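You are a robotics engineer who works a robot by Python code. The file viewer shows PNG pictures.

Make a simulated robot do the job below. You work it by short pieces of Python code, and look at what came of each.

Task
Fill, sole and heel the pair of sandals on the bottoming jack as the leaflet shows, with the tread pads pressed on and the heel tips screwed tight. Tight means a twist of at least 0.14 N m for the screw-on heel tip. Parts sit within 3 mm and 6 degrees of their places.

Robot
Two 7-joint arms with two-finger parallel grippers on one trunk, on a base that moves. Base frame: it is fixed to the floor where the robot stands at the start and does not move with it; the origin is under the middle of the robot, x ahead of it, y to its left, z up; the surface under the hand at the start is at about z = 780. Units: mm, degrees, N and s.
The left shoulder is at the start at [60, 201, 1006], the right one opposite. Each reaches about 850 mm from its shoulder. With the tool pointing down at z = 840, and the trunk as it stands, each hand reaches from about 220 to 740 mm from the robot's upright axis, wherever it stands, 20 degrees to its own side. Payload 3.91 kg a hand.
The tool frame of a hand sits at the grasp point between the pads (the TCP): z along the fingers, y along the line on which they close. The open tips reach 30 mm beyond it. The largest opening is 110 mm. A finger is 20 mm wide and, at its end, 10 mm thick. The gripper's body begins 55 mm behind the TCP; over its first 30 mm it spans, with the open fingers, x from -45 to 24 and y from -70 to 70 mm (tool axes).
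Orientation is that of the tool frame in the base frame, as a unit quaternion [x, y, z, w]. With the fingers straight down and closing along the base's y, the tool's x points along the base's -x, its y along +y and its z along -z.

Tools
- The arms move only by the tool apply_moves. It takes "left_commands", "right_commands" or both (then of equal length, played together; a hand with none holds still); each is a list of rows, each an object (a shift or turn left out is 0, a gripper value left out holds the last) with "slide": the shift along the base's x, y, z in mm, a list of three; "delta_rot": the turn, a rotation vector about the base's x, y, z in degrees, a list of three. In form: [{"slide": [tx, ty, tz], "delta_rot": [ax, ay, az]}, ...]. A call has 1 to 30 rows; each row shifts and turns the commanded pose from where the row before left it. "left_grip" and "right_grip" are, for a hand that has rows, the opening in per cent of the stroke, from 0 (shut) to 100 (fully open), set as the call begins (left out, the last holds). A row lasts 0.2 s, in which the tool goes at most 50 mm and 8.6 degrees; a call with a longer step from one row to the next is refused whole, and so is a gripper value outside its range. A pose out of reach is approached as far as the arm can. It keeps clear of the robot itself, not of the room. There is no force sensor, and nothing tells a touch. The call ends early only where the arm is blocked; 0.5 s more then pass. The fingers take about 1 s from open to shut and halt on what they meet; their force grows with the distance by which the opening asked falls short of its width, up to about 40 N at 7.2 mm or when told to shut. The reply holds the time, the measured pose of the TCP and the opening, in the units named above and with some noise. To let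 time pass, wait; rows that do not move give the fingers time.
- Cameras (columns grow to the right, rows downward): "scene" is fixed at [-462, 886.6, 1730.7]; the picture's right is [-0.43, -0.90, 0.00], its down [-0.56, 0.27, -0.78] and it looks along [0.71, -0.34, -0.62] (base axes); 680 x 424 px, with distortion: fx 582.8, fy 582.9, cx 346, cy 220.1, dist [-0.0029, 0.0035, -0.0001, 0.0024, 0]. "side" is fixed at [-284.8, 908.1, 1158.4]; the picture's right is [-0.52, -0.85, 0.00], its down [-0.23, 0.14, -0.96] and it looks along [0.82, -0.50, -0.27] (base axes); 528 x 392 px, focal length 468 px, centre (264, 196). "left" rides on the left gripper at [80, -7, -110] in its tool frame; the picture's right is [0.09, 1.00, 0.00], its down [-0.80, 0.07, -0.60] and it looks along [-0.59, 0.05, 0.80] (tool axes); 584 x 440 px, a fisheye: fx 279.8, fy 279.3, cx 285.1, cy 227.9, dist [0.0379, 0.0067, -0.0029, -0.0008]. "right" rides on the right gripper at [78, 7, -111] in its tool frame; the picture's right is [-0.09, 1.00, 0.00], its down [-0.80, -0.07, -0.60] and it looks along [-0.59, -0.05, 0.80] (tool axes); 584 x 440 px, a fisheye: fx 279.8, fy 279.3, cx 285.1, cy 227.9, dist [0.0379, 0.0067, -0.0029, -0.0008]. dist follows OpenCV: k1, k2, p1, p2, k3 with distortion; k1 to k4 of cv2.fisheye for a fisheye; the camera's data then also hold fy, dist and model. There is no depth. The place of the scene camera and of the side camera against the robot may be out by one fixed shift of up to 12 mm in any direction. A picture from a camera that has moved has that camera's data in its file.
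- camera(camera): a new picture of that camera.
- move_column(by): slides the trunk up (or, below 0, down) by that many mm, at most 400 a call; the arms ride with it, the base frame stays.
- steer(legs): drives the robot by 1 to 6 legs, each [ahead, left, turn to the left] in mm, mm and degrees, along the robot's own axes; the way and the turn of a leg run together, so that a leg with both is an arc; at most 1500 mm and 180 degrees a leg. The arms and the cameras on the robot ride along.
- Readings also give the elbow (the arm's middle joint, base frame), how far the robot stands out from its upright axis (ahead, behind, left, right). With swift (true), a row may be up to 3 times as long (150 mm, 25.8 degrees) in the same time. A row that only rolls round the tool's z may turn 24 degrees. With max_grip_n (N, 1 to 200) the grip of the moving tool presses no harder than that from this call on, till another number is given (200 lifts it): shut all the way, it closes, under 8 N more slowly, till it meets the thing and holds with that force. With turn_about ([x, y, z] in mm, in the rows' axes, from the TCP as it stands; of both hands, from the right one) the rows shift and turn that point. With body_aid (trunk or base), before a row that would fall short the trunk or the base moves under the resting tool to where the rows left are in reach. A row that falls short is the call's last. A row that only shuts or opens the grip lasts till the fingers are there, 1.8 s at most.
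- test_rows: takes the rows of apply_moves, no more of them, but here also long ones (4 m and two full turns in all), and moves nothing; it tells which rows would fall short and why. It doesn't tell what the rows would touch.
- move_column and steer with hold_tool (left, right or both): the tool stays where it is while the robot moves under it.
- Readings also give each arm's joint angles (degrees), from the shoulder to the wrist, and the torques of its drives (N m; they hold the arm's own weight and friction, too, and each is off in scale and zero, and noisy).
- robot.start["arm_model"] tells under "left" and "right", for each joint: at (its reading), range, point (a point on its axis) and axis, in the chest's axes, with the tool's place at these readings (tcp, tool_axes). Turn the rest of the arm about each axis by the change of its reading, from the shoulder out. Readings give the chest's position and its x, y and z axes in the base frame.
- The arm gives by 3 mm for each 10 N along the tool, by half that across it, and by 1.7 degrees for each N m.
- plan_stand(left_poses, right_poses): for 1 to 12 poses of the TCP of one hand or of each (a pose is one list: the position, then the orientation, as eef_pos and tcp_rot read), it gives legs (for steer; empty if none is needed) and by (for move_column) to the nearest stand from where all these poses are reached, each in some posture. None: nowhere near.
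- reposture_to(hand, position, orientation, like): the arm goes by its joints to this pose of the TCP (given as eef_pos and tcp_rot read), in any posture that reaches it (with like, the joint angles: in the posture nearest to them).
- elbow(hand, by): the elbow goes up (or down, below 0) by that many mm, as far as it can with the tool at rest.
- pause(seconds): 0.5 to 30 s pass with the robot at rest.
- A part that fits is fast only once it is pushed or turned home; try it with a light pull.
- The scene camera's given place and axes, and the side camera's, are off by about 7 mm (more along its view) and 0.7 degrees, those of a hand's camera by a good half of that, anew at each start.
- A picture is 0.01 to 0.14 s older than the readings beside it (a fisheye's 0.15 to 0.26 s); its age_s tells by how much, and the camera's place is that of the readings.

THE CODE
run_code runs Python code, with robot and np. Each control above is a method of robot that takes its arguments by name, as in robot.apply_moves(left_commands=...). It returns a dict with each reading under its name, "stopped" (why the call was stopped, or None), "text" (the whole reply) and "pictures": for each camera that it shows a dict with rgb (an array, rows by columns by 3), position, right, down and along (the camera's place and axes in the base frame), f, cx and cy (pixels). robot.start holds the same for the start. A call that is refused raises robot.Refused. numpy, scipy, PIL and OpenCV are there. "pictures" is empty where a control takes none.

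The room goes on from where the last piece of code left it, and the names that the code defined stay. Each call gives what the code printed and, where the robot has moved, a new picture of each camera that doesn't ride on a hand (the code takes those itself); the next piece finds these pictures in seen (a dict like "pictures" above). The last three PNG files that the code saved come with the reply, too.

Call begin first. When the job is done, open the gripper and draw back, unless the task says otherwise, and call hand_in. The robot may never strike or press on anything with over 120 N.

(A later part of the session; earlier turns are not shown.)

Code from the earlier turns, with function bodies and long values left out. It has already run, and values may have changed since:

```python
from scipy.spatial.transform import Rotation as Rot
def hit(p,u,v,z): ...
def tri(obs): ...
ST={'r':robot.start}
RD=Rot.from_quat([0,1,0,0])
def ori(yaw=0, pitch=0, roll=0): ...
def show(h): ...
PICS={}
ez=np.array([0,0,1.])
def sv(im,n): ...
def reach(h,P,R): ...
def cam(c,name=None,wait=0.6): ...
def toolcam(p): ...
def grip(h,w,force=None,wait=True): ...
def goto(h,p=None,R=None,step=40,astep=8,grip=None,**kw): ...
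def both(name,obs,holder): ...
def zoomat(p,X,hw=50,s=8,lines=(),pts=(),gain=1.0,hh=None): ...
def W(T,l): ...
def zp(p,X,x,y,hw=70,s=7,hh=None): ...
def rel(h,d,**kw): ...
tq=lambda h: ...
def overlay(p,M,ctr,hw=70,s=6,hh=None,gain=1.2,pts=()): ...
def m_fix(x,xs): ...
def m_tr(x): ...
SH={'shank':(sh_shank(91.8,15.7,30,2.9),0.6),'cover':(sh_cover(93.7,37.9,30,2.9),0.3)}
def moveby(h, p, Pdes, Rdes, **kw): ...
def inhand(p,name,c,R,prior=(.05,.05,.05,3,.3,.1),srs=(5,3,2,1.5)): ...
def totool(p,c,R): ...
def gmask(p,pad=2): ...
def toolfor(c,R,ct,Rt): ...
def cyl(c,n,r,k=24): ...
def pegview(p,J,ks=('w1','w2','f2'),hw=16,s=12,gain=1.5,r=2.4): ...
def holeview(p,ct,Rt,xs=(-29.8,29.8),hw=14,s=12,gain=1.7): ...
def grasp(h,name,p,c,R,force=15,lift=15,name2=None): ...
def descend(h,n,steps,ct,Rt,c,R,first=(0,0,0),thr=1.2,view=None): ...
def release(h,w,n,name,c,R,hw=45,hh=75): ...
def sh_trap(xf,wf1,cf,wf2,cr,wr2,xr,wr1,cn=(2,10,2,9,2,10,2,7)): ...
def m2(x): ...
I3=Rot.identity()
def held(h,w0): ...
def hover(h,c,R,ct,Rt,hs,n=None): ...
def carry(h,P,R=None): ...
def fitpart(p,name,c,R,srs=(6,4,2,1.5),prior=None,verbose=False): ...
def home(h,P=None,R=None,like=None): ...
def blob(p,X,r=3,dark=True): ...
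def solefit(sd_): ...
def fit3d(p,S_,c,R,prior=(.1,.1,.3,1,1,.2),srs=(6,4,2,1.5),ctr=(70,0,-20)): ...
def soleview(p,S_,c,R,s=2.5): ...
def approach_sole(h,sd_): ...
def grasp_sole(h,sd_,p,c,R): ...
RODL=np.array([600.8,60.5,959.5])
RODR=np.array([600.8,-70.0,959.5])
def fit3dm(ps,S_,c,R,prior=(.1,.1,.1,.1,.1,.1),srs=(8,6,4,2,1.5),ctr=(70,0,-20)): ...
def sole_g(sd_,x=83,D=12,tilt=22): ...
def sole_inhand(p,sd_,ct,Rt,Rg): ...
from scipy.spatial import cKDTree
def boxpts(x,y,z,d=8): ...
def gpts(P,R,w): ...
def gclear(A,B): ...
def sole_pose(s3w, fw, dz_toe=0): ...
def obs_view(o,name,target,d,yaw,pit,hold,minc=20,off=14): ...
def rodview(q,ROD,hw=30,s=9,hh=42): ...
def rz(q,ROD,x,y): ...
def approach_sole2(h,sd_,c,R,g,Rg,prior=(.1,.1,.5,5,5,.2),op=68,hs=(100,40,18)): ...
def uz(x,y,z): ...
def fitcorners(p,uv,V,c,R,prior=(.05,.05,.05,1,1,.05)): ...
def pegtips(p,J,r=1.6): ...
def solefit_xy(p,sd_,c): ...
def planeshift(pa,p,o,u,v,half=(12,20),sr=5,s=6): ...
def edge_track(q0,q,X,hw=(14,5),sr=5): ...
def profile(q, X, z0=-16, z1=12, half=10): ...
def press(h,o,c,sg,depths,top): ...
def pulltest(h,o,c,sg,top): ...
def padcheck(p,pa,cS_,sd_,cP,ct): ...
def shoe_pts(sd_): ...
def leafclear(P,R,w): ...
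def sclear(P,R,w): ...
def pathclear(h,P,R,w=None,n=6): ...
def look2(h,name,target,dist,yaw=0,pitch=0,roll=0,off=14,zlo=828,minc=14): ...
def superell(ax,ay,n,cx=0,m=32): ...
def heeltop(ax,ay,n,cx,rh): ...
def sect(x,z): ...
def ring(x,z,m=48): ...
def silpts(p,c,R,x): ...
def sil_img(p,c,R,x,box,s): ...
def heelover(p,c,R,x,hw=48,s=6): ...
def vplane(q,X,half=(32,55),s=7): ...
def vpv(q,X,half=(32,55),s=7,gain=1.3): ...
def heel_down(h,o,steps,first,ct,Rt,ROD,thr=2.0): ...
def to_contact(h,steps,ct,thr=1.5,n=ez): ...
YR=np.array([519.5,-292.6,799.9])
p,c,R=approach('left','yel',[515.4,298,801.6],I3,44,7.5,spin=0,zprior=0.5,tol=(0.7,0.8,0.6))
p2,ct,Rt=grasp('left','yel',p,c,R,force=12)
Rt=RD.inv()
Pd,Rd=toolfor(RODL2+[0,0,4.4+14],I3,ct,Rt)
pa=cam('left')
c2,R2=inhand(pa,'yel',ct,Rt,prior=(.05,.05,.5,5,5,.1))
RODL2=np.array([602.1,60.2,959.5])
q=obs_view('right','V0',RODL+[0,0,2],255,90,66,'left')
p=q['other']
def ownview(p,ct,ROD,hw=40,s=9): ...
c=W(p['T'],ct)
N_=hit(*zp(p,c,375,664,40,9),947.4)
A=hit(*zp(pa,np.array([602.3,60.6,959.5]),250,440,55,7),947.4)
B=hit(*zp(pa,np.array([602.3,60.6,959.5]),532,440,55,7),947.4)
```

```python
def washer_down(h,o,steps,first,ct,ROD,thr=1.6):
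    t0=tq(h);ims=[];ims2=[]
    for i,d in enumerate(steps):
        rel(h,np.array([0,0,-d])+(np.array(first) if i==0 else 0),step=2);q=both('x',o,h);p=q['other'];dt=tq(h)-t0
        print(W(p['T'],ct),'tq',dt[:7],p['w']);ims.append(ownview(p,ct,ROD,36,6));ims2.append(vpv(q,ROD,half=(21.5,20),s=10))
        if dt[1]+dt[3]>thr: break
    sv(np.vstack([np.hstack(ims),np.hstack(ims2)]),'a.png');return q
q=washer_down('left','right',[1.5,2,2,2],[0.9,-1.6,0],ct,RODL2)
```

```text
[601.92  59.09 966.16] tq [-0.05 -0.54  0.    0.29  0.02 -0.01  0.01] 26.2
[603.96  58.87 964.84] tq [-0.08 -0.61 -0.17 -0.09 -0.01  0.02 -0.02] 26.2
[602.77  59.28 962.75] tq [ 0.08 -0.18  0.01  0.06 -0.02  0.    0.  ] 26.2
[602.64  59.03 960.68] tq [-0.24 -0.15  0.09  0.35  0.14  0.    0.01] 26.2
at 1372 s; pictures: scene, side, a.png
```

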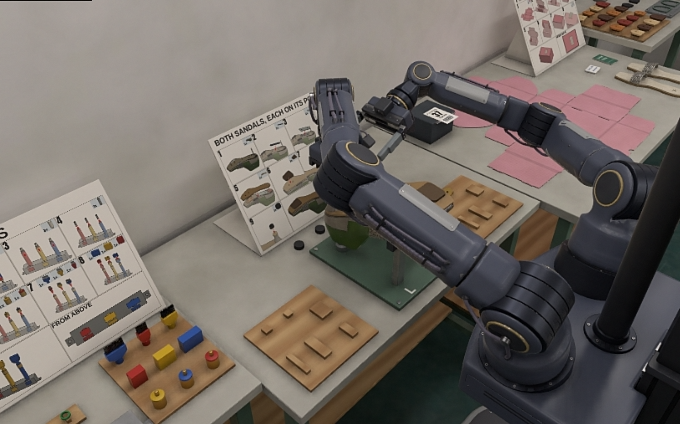

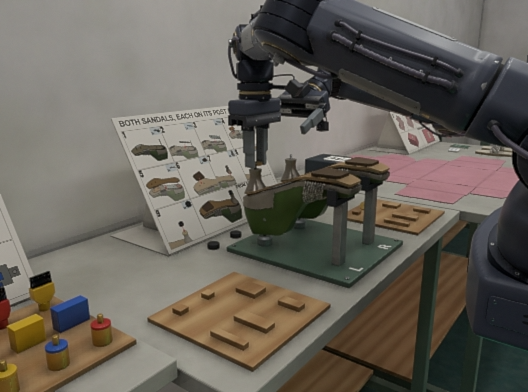

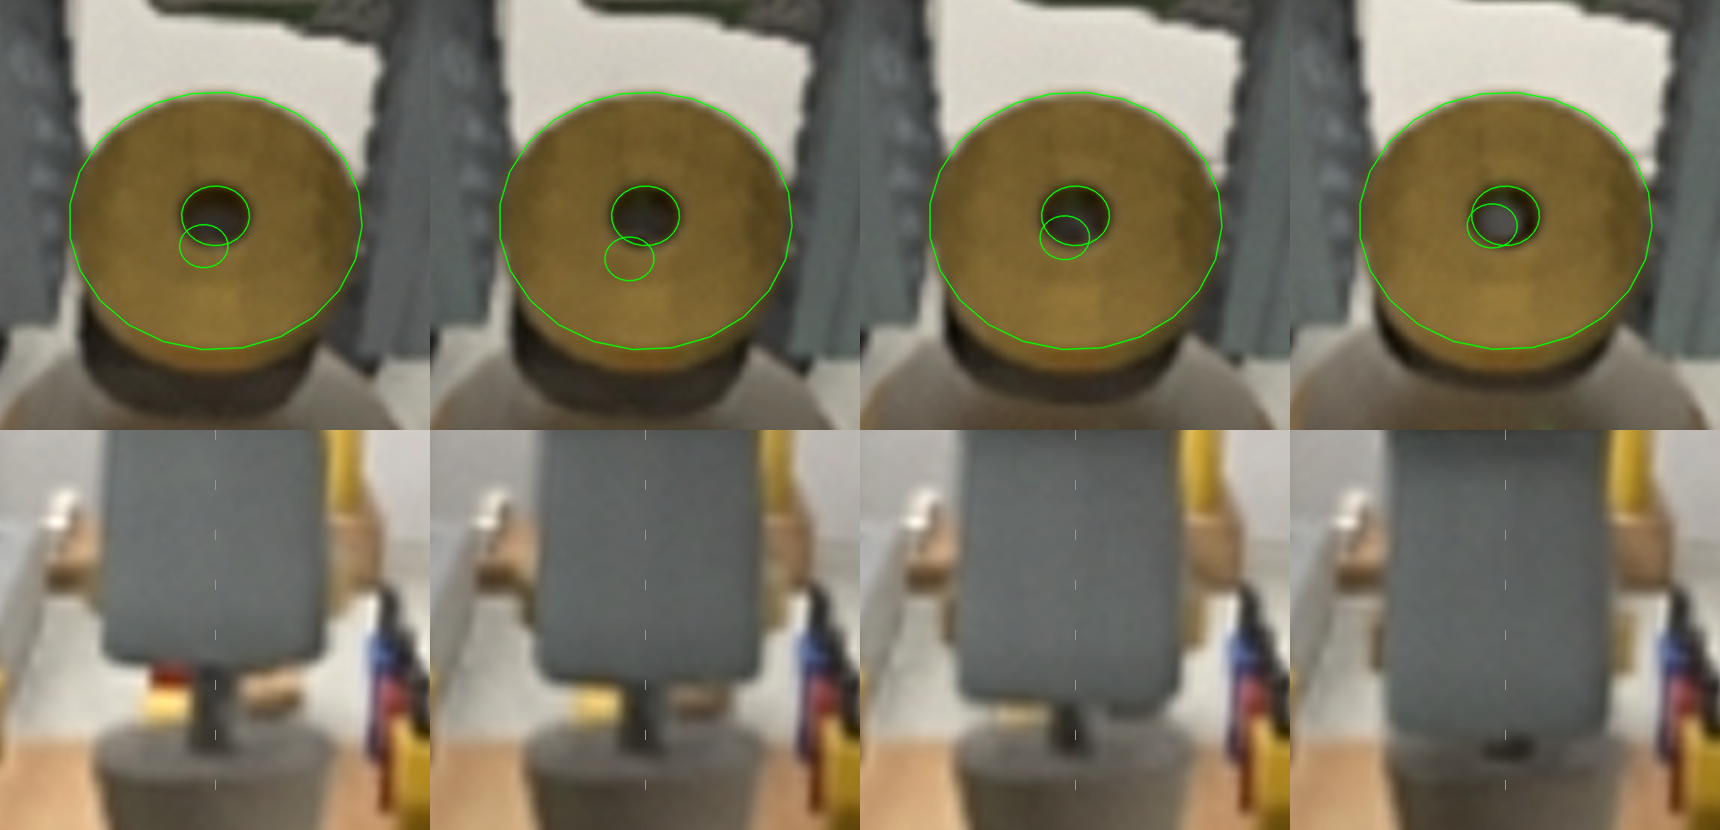

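```python
q=washer_down('left','right',[2.5,2.5,1.5,1.2],[0,0.6,0],ct,RODL2)
grip('left',42);rel('left',[0,0,6],step=3);rel('left',[0,0,24],step=10)
q=both('YLs','right','left');p=q['other']
sv(np.hstack([vpv(q,RODL2+[0,0,-8],half=(25,25),s=12),zoomat(p,RODL2,43,7,gain=1.3)[:600,:600]]),'b.png')
```

```text
[602.31  58.39 957.73] tq [ 0.04 -0.21 -0.02 -0.17 -0.1  -0.04 -0.01] 26.2
[601.99  58.52 956.19] tq [-0.07 -0.02  0.2  -0.16 -0.03 -0.03 -0.01] 26.2
[602.35  58.14 954.77] tq [-0.16 -0.05  0.07 -0.05  0.01 -0.02 -0.02] 26.2
[601.29  59.15 953.52] tq [-0.17 -0.1   0.11  0.13  0.01  0.   -0.01] 26.2
at 1380 s; pictures: scene, side, a.png, b.png
```

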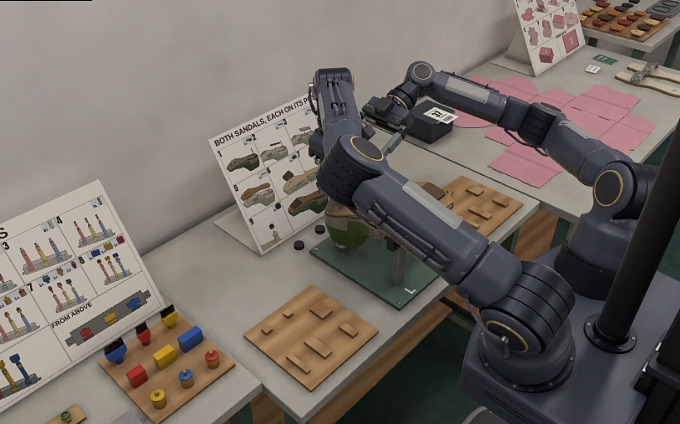

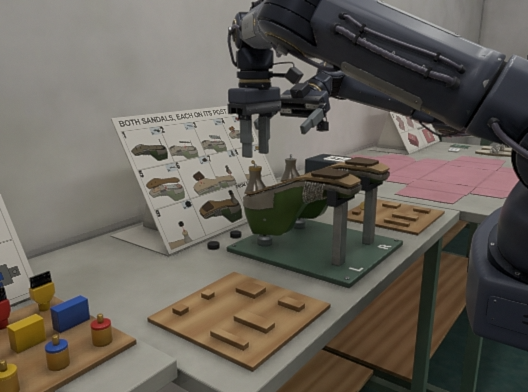

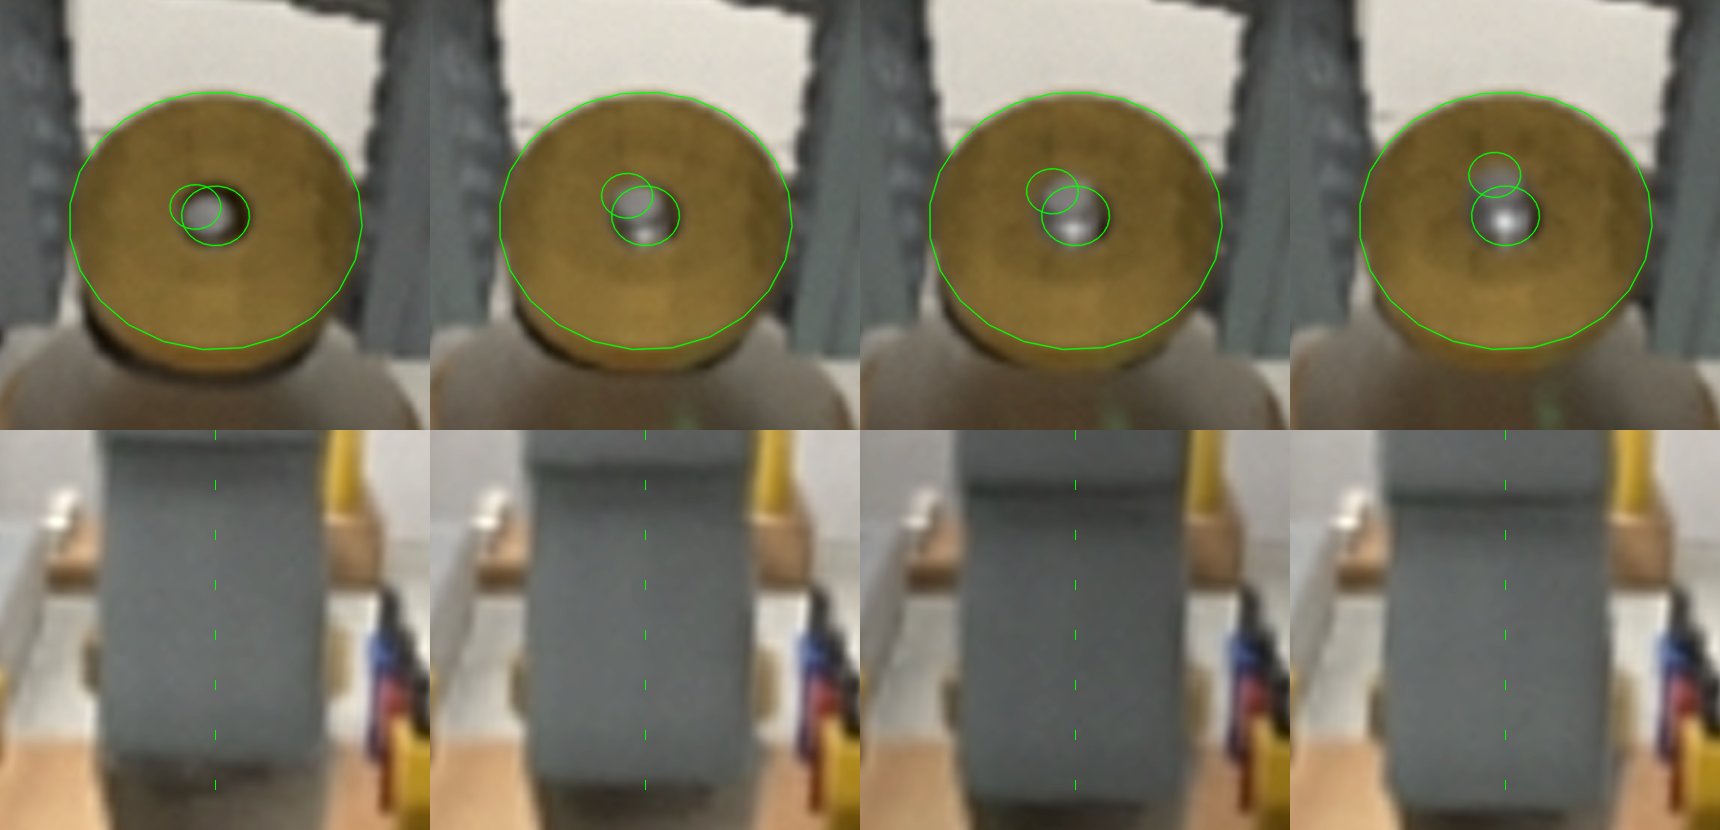

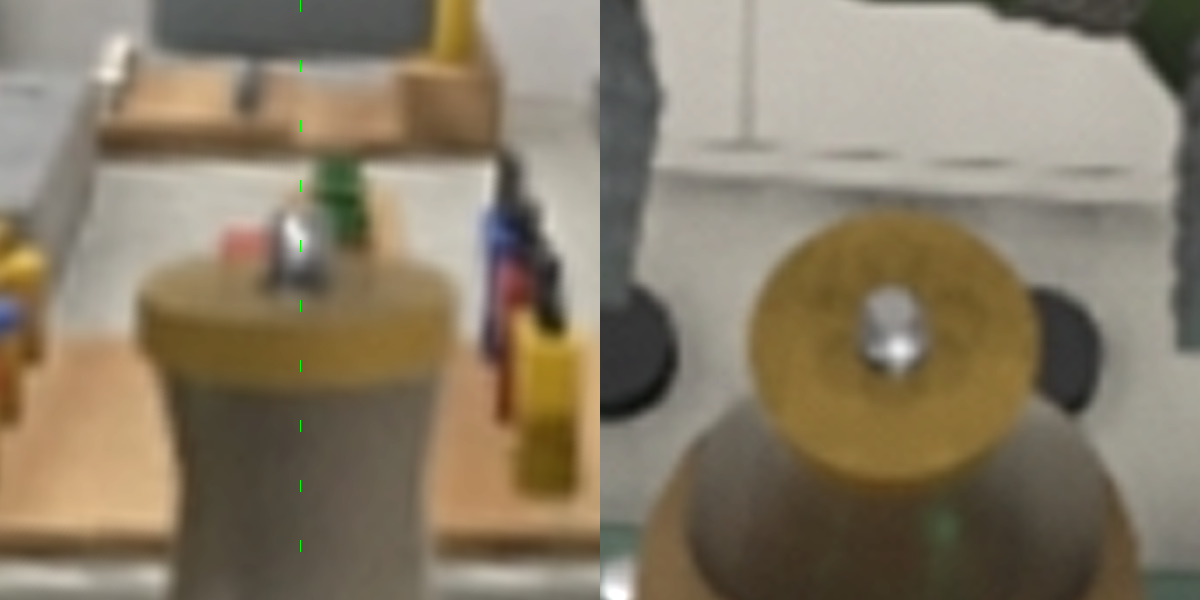

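```python
ps=[PICS['YR%d'%i] for i in range(4)]
X,r=tri([zp(ps[i],YR,x-418*i,y,30,7) for i,(x,y) in enumerate([(198,203),(628,205),(1040,201),(1465,202)])]);print(X,r)
cY,RY=fitpart(ps,'yel',X,Rot.from_euler('x',-33,degrees=True),srs=(3,2,1.5),prior=[.05,.05,.05,.05,.05,.05],verbose=True);print(cY,RY.as_rotvec(degrees=True),RY.apply(ez),ST['bias'])
sv(np.hstack([overlay(p_,[(cY,RY,*SH['yel'])],cY,30,7)[:418,:418] for p_ in ps]),'a.png')
nY=RY.apply(ez);mid=cY-nY*2.4
for lean in(0,15,22,28,33):
    Rd=ori(90,-lean);ax=Rd.apply(ez)
    tip=mid+ax*((mid[2]-(790.3+10*np.sin(np.radians(lean))))/np.cos(np.radians(lean)));Pd=tip-ax*30
    print(lean,'depth below mid',np.linalg.norm(tip-mid).round(1),Pd,np.round(sclear(Pd,Rd,44),1),np.round(sclear(Pd-ax*50,Rd,44),1),reach('right',Pd,Rd)[0])
```

```text
[ 518.83 -292.35  801.92] [[-0.4, -0.4], [0.5, -0.6], [-0.2, 0.4], [-0.0, -0.2]]
edges 168 med res 0.106
[ 519.17 -292.31  801.26] [-37.57  -0.09   0.03] [-0.    0.61  0.79] -0.08696787887917456
0 depth below mid 9.1 [ 519.18 -293.77  820.3 ] [129.6 149.4 790.3] [129.6 174.5 840.3] True
15 depth below mid 6.7 [ 519.18 -287.74  821.87] [ 81.3 139.9 790.3] [ 80.7 163.6 838.6] True
22 depth below mid 5.7 [ 519.18 -284.68  821.86] [ 55.4 135.3 790.3] [ 55.1 158.8 836.7] True
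28 depth below mid 4.9 [ 519.18 -282.01  821.48] [ 31.8 131.3 790.3] [ 31.9 154.  834.4] True
33 depth below mid 4.3 [ 519.18 -279.78  820.91] [ 13.7 128.  790.3] [ 14.1 149.5 832.2] True
at 1380 s; pictures: scene, side, a.png
```

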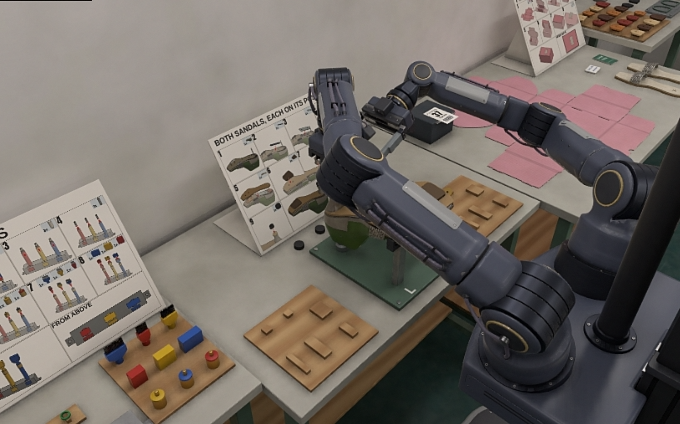

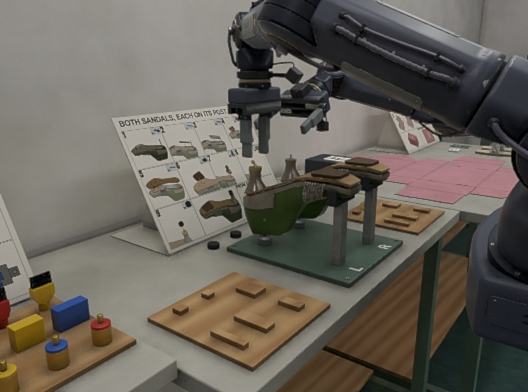

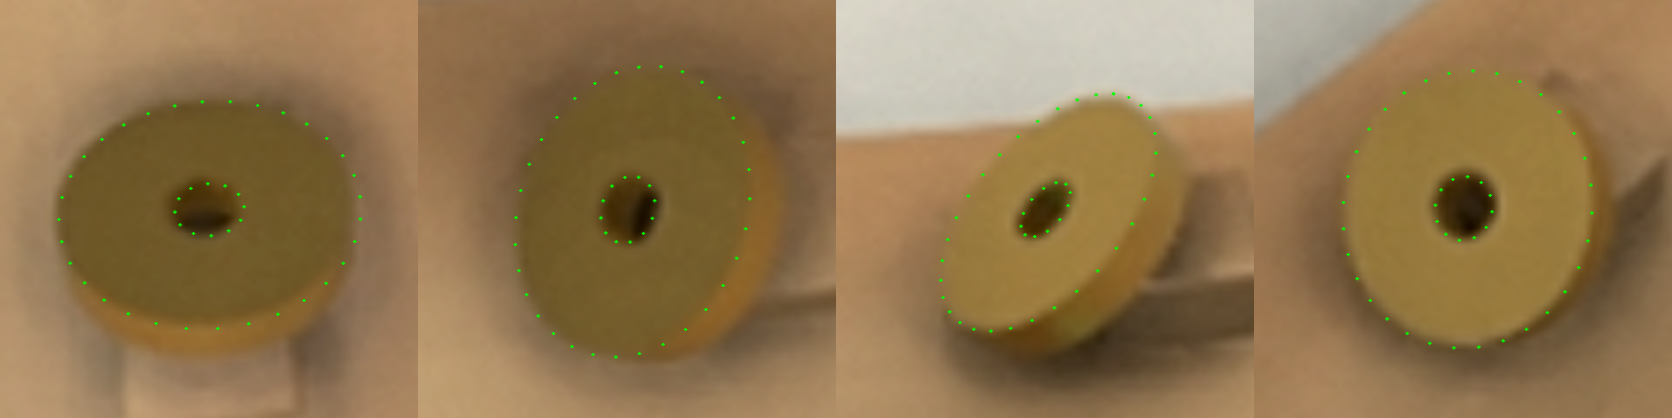

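```python
rel('left',[-20,40,45],grip=100);goto('left',[500,250,1060],ori(0,0));home('left')
goto('right',[540,-250,1060],ori(50,25));goto('right',[480,-290,1060],ori(0,0));home('right')
def approach_g(h,name,c,R,g,Rd,opening,hs=(70,28,12),prior=(.05,.05,.5,3,3,.05),tol=(0.8,0.7,0.7)):
    # g: TCP offset (world) from the part's centre; Rd: tool orientation (world)
    up=-Rd.apply(ez);c=np.array(c,float)
    goto(h,c+g+up*hs[0],Rd,grip=opening/1.1);goto(h,c+g+up*hs[1],Rd,step=20)
    for i,hh in enumerate([hs[2],2,0,0,0,0,0]):
        p=cam(h);c,R=fitpart(p,name,c,R,prior=list(prior));e=Rd.inv().apply(p['T'][0]-c-g);print(i,'part',c,R.as_rotvec(degrees=True),'err',e,'bias %.2f'%ST['bias'])
        if i>=3 and np.all(np.abs(e)<tol) or i==6:break
        moveby(h,p,c+g+up*hh,Rd,step=8)
    show(h);return p,c,R
Rd=ori(90,-22);ax=Rd.apply(ez);gY=-nY*2.4+ax*(5.2-30)
goto('right',[515,-270,930],ori(90,-12));show('right')
p,c,R=approach_g('right','yel',cY,RY,gY,Rd,42)
sv(overlay(p,[(c,R,*SH['yel'])],c,60,5),'a.png')
```

```text
left [7.8, 16.7, 6.6, 95.1, -23.4, 69.4, 7.2] [ 156.88  327.23 1377.7 ]
right [0.1, 16.8, -3.5, 94.7, -20.6, 68.6, 4.0] [ 159.13 -309.52 1378.5 ]
right p [ 513.9  -270.26  929.4 ] err [-1.1  -0.26 -0.6 ] [ 0.19  0.44 -0.02] w 109.8 q [5.3, 39.3, 6.1, 90.7, -43.1, 58.7, -64.6]
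0 part [ 518.46 -291.21  800.46] [-37.55  -0.1    0.03] err [  2.99  -0.38 -28.57] bias -0.04
1 part [ 518.96 -292.4   800.93] [-37.54  -0.11   0.03] err [ -0.66  -0.94 -11.71] bias -0.10
2 part [ 518.61 -292.05  800.09] [-37.52  -0.12   0.04] err [-0.58 -0.13 -1.71] bias -0.14
3 part [ 518.47 -291.86  799.65] [-37.5   -0.12   0.04] err [ 0.2   0.43 -0.86] bias -0.05
4 part [ 518.38 -291.73  799.46] [-37.48  -0.12   0.04] err [ 0.28  0.4  -1.04] bias -0.03
5 part [ 518.39 -292.29  800.  ] [-37.45  -0.11   0.03] err [ 0.04 -0.43  0.83] bias -0.04
6 part [ 518.6  -290.67  799.58] [-37.37  -0.13   0.04] err [ 0.3   0.19 -0.19] bias -0.03
right p [ 518.4  -283.33  820.2 ] err [ 0.    1.13 -0.89] [-0.03 -0.15  0.27] w 42.6 q [1.3, 54.5, -3.6, 90.3, -56.8, 48.7, -49.5]
at 1407 s; pictures: scene, side, a.png
```

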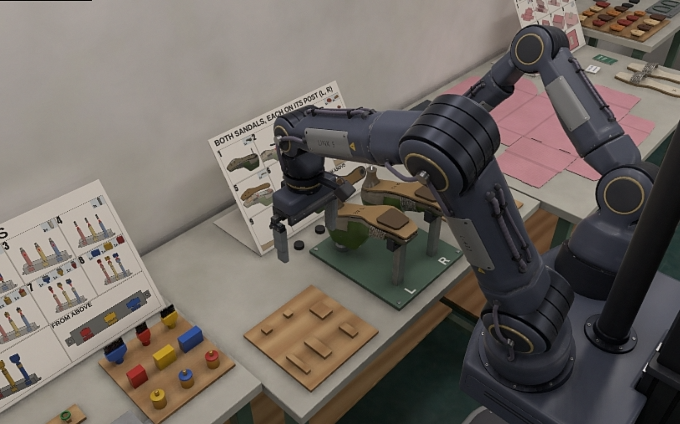

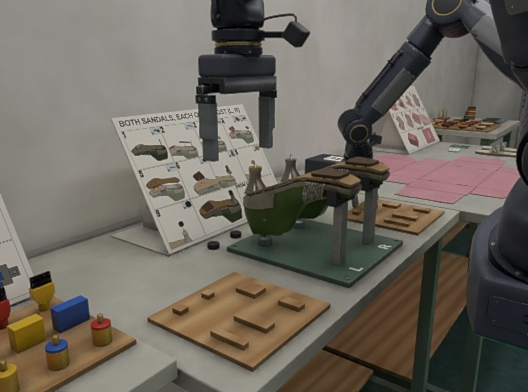

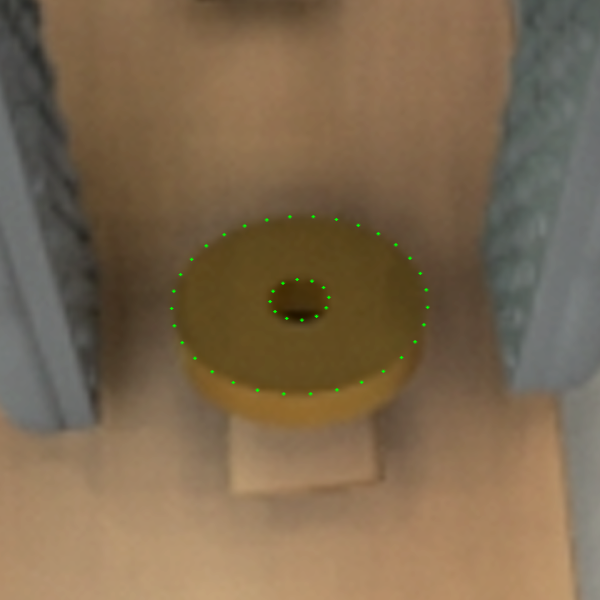

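```python
rel('right',[0,0,0.6]);p=cam('right');c,R=fitpart(p,'yel',c,R,prior=[.05,.05,.5,3,3,.05]);ct0,Rt0=totool(p,c,R)
w=grip('right',0,force=12);rel('right',[0,0,15],step=4);p2=cam('right');ST['w0']=p2['w']
ct,Rt=inhand(p2,'yel',ct0,Rt0,prior=(.05,.05,.5,.3,.3,.1),srs=(4,2,1.5));print(w,p2['w'],ct0,ct,Rt0.apply(ez),Rt.apply(ez),ST['bias'])
assert 24<p2['w']<28
ims=[overlay(toolcam(p2),[(ct,Rt,*SH['yel'])],ct,50,6)]
def level_tool(Rt,Rnom):
    n=Rnom.apply(Rt.apply(ez));ax=np.cross(n,ez);s=np.linalg.norm(ax);return (Rot.from_rotvec(ax/s*np.arctan2(s,n[2])) if s>1e-9 else I3)*Rnom
RdY=level_tool(Rt,ori(90,0));print((RdY*ori(90,0).inv()).as_rotvec(degrees=True))
goto('right',[530,-275,900],RdY,step=12,astep=4);held('right',ST['w0']);p3=cam('right')
ct,Rt=inhand(p3,'yel',ct,Rt,prior=(.05,.05,.5,.3,.3,.1),srs=(3,2,1.5));print(ct,Rt.apply(ez),ST['bias'])
ims.append(overlay(toolcam(p3),[(ct,Rt,*SH['yel'])],ct,50,6));sv(np.hstack([i[:598,:598] for i in ims]),'a.png');show('right')
```

```text
26.6 26.6 [ 0.02  0.23 23.19] [-2.71  0.24 24.2 ] [-0.27 -0.   -0.96] [-0.16  0.   -0.99] -0.024879829448068387
[8.94 0.07 0.  ]
[-2.28  0.18 23.67] [-0.15 -0.   -0.99] -0.12089640806578442
right p [ 530.14 -273.78  899.  ] err [ 0.14  1.22 -1.  ] [-0.06  0.14 -0.09] w 26.6 q [22.8, 43.5, 18.1, 84.8, -29.0, 54.9, -82.5]
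at 1415 s; pictures: scene, side, a.png
```

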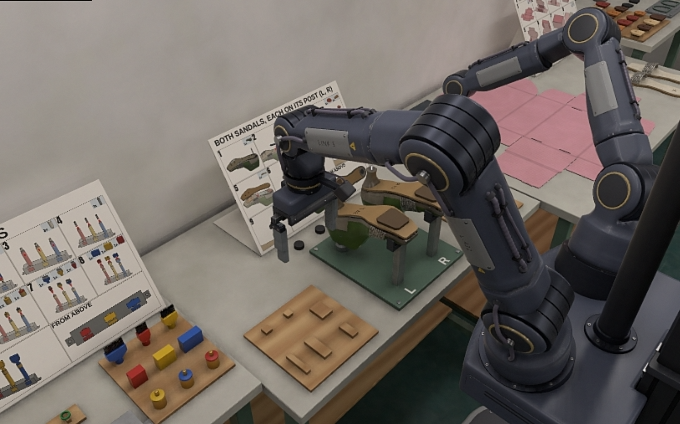

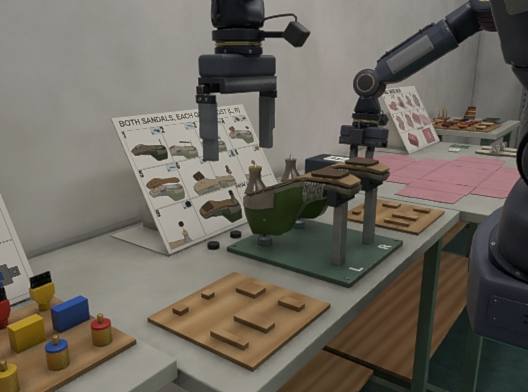

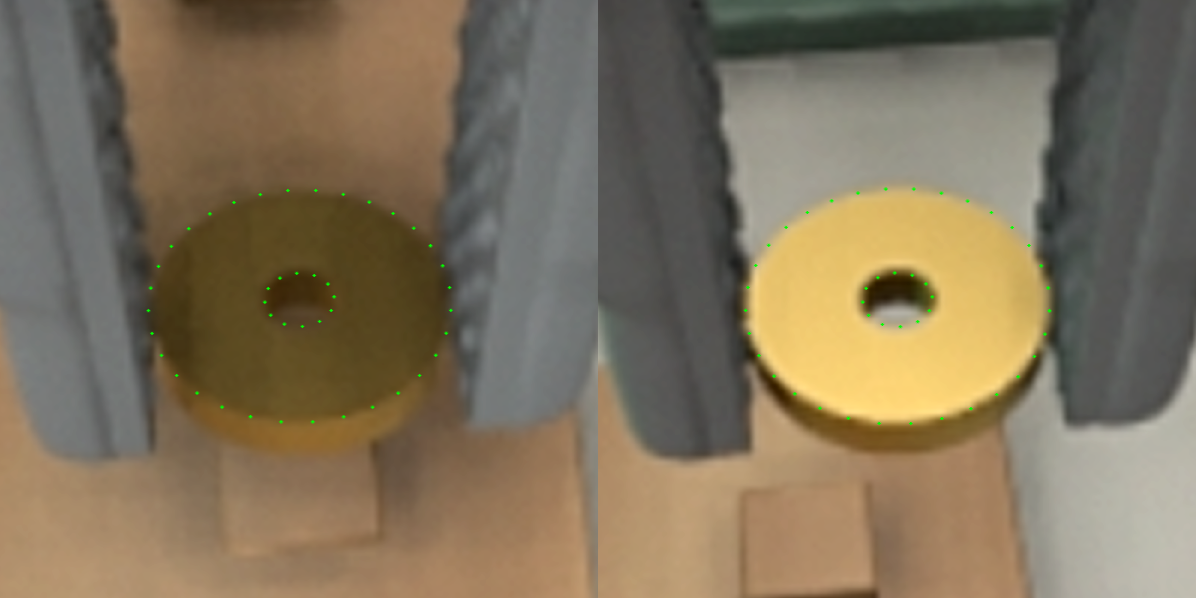

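```python
RdY=level_tool(Rt,ori(90,0));RODR2=np.array([601.3,-69.3,959.5])
def tool_at(c): return np.array(c)-RdY.apply(ct)
Pd=tool_at(RODR2+[0,0,4.8+16]);print(Pd,reach('right',Pd+[0,22,0],RdY),sclear(Pd+[0,22,0],RdY,27))
goto('right',[585,-180,Pd[2]+12],RdY,step=16);held('right',ST['w0']);goto('right',Pd+[0,22,0],RdY,step=14);held('right',ST['w0'])
pa=cam('right');c2,R2=inhand(pa,'yel',ct,Rt,prior=(.05,.05,.5,.3,.3,.1),srs=(3,2,1.5));print(c2,R2.apply(ez),ST['bias']);show('right')
sv(zoomat(pa,RODR2,55,7,[cyl(RODR2,[0,0,1],2.5),cyl(RODR2-[0,0,12],[0,0,1],3)],gain=1.1),'a.png')
ch,Rh=fitpart(pa,'heel',np.r_[RODR2[:2],947.6],I3,prior=[.05,.05,3,30,30,.1],srs=(4,2,1.5));print(ch,Rh.as_rotvec(degrees=True),ST['bias'])
```

```text
[ 601.42  -75.   1003.39] (True, 'every row is in reach') (np.float64(21.441882974512687), np.float64(164.02279502999932), np.float64(972.1787215430841))
[-2.18  0.19 23.47] [-0.15 -0.01 -0.99] -0.12051334334693287
right p [ 601.69  -52.05 1001.9 ] err [ 0.28  0.95 -1.49] [0.14 0.11 0.07] w 26.6 q [-6.9, 54.6, 19.3, 59.2, -27.8, 73.5, -62.0]
[601.98 -68.85 947.6 ] [ 0.   -0.   -0.17] -0.12493972299952914
at 1420 s; pictures: scene, side, a.png
```

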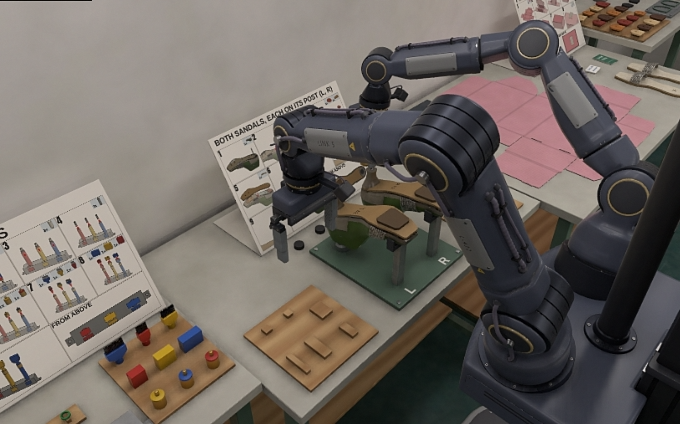

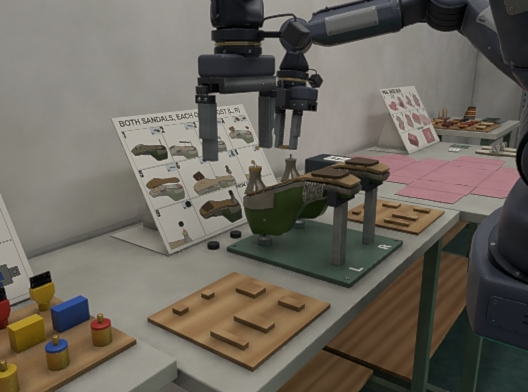

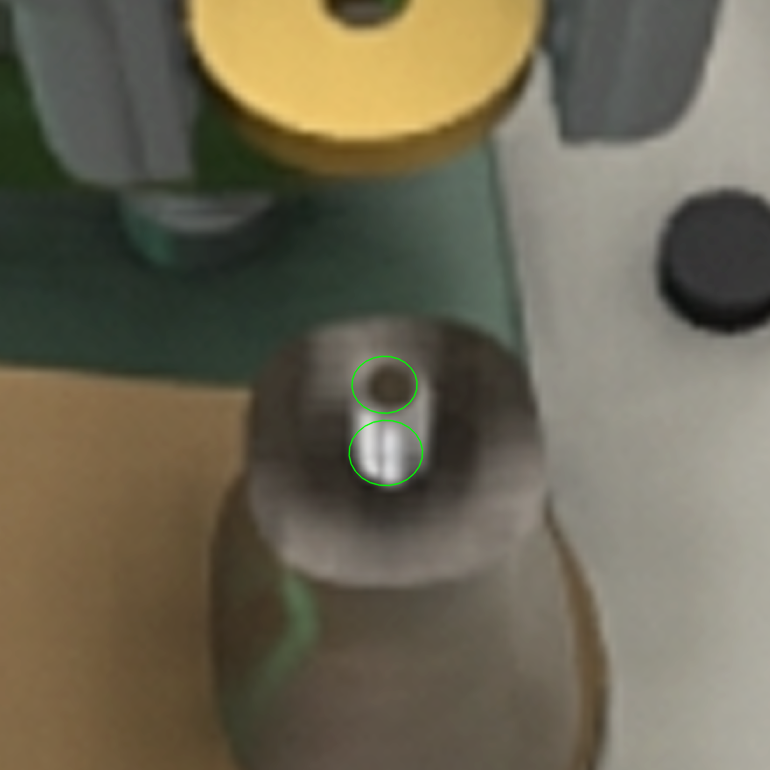

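```python
ct=c2;Rt=R2;RODR2=np.array([601.75,-69.25,959.5])
goto('right',tool_at(RODR2+[0,0,4.8+10]),RdY,step=10);p=cam('right');moveby('right',p,tool_at(RODR2+[0,0,4.8+4]),RdY,step=4);held('right',ST['w0'])
goto('left',[520,230,1060],ori(-50,35))
q1=obs_view('left','V1',RODR+[0,0,2],285,-42,58,'right');q=obs_view('left','V0',RODR+[0,0,2],260,-90,64,'right');p=q['other']
sv(ownview(p,ct,RODR2),'b.png');sv(np.hstack([vpv(x,RODR2,half=(28,25),s=14) for x in(q,q1) if x]),'a.png');print(W(p['T'],ct))
ch,Rh=fitpart(p,'heel',np.r_[ch[:2],947.6],I3,prior=[.05,.05,30,30,30,3],srs=(4,2,1.5));print(ch,ST['bias'])
```

```text
[602.52 -68.87 969.07]
[601.48 -68.52 947.6 ] -0.21559844791223812
at 1430 s; pictures: scene, side, b.png, a.png
```

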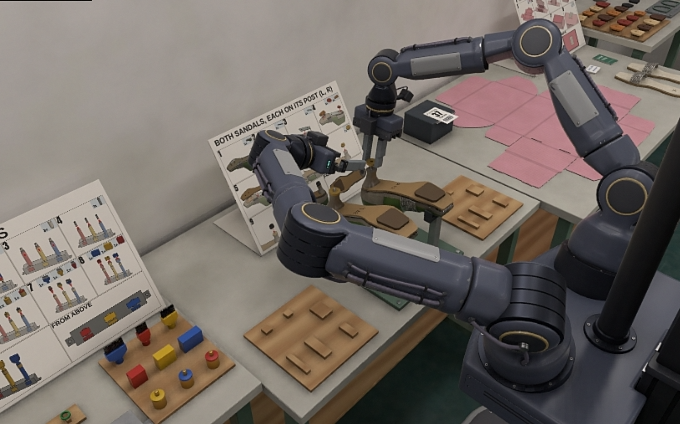

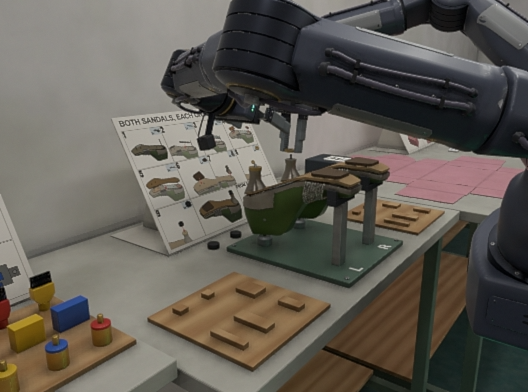

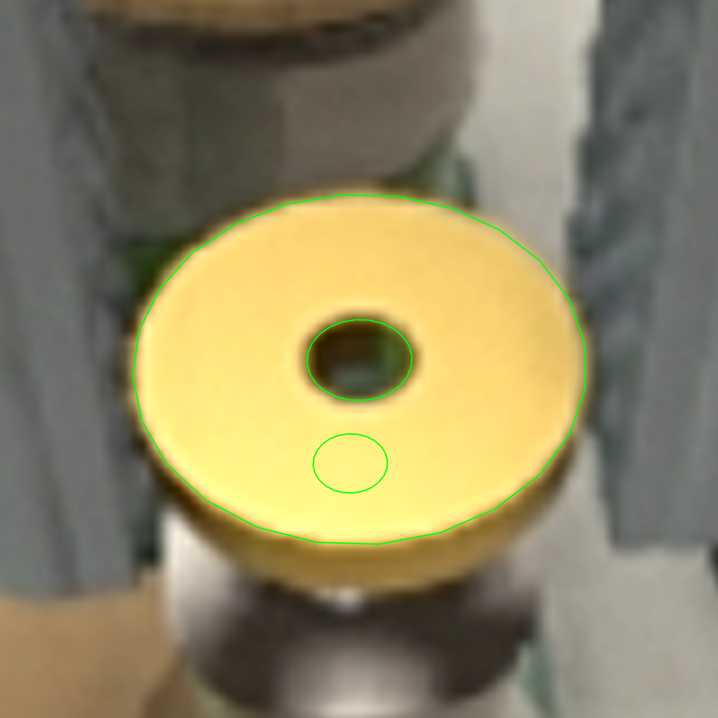

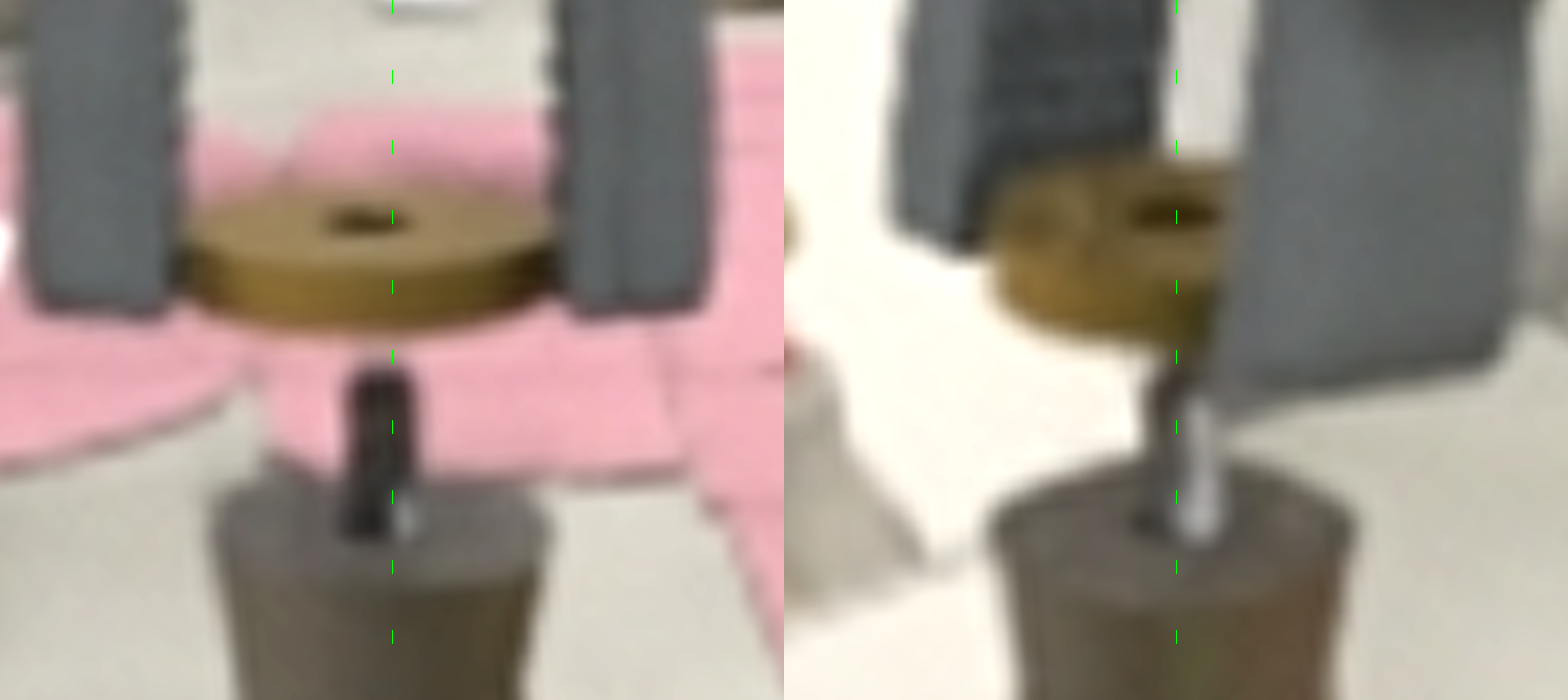

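```python
q=washer_down('right','left',[3,2.5,2.5,2.5],[-0.9,0.2,0],ct,RODR2)
```

```text
[601.63 -67.94 965.78] tq [ 0.2  -0.13  0.11  0.09 -0.05  0.02  0.02] 26.6
[602.02 -68.78 963.35] tq [-0.02 -0.45  0.1   0.27  0.    0.01 -0.01] 26.6
[601.86 -69.29 962.1 ] tq [ 0.16 -0.5   0.03  0.15  0.    0.01  0.01] 26.6
[600.47 -69.13 958.5 ] tq [ 0.04 -0.22 -0.03  0.41 -0.02  0.    0.05] 26.6
at 1435 s; pictures: scene, side, a.png
```

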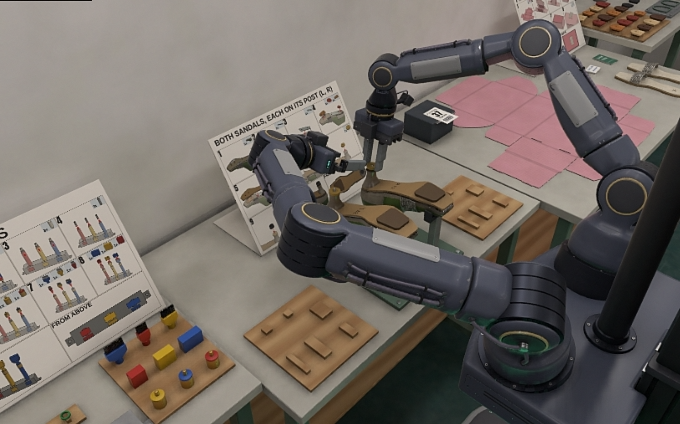

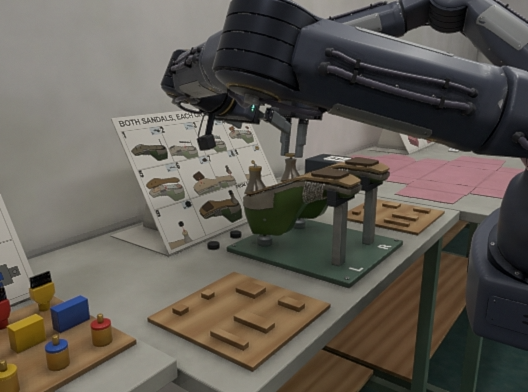

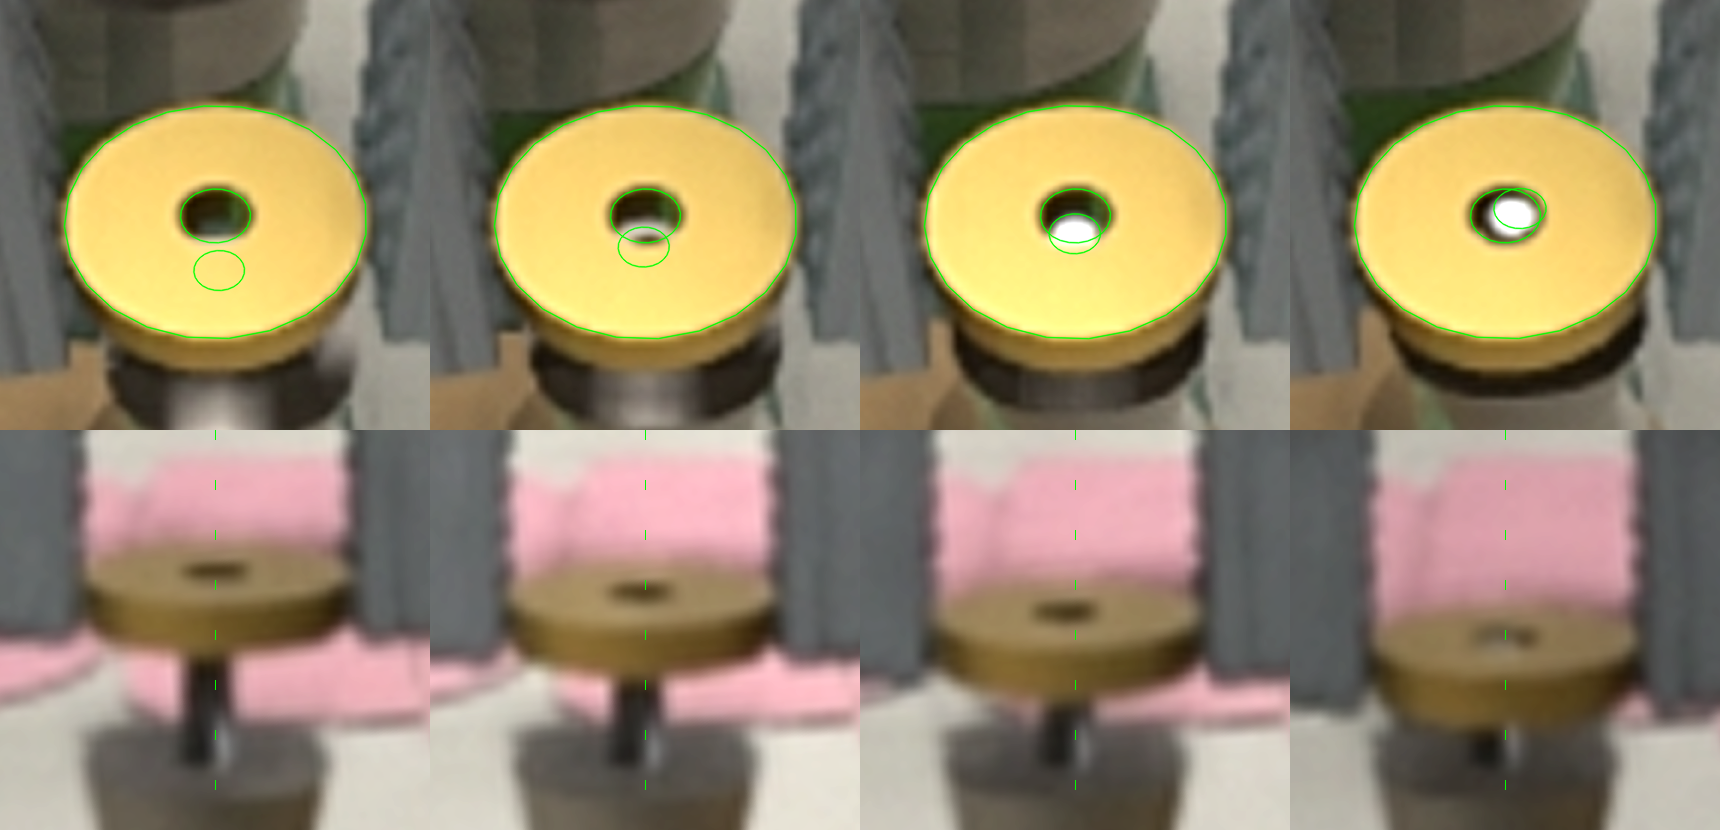

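```python
q=washer_down('right','left',[2.3,1.6,1.0],[0.6,0,0],ct,RODR2)
grip('right',42);rel('right',[0,0,6],step=3);rel('right',[0,0,24],step=10)
q=both('YRs','left','right');p=q['other']
sv(np.hstack([vpv(q,RODR2+[0,0,-8],half=(25,25),s=12),zoomat(p,RODR2,43,7,gain=1.1)[:600,:600]]),'b.png')
rel('right',[-20,-60,50],grip=100);goto('right',[520,-260,1060],ori(30,10))
OBS=cKDTree(np.vstack([shoe_pts('L'),shoe_pts('R')]+[np.array([601.5,b_,0])+np.array([[r*np.cos(t),r*np.sin(t),z] for z,r in((915,22),(925,15),(938,12),(948,14),(953,14),(964,14)) for t in np.arange(0,6.28,0.5)]) for b_ in(60.2,-69.5)]))
goto('left',[570,230,1020],ori(-70,30))
TP=np.array([664,80,788.])
for i,(d,yw,pt) in enumerate([(270,-45,28),(250,-75,42),(250,-95,30),(300,-10,8)]): look2('left','TP%d'%i,TP,d,yw,pt,minc=15)
show('left');ks=[k for k in PICS if k.startswith('TP')];print(ks);ims=[zoomat(PICS[k],TP,90,4,gain=1.6,hh=60)[:478,:718] for k in ks]
while len(ims)%2: ims.append(ims[-1]*0)
sv(np.vstack([np.hstack(ims[i:i+2]) for i in range(0,len(ims),2)]),'c.png')
```

```text
[602.08 -69.55 957.48] tq [-0.02 -0.21  0.24  0.01 -0.03  0.   -0.05] 26.6
[602.42 -70.07 954.69] tq [ 0.25  0.12 -0.29 -0.29 -0.15  0.02 -0.01] 26.6
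[602.01 -69.04 953.84] tq [-0.05 -0.17  0.24  0.17 -0.05  0.04 -0.03] 26.6
TP0 no room [627.66 126.24 929.08] [  0.53  75.62 897.9 ]
TP2 no room [675.28 128.58 912.57] [ 18.5  19.4 872. ]
TP3 no room [647.64  89.99 968.36] [  1.    40.56 877.87]
left p [652.57 153.34 902.9 ] err [ 1.02 -0.15  3.32] [-0.26 -0.07 -0.01] w 109.7 q [27.5, 66.2, 41.2, 61.3, -18.4, 53.1, -77.0]
['TP1']
at 1448 s; pictures: scene, side, a.png, b.png, c.png
```

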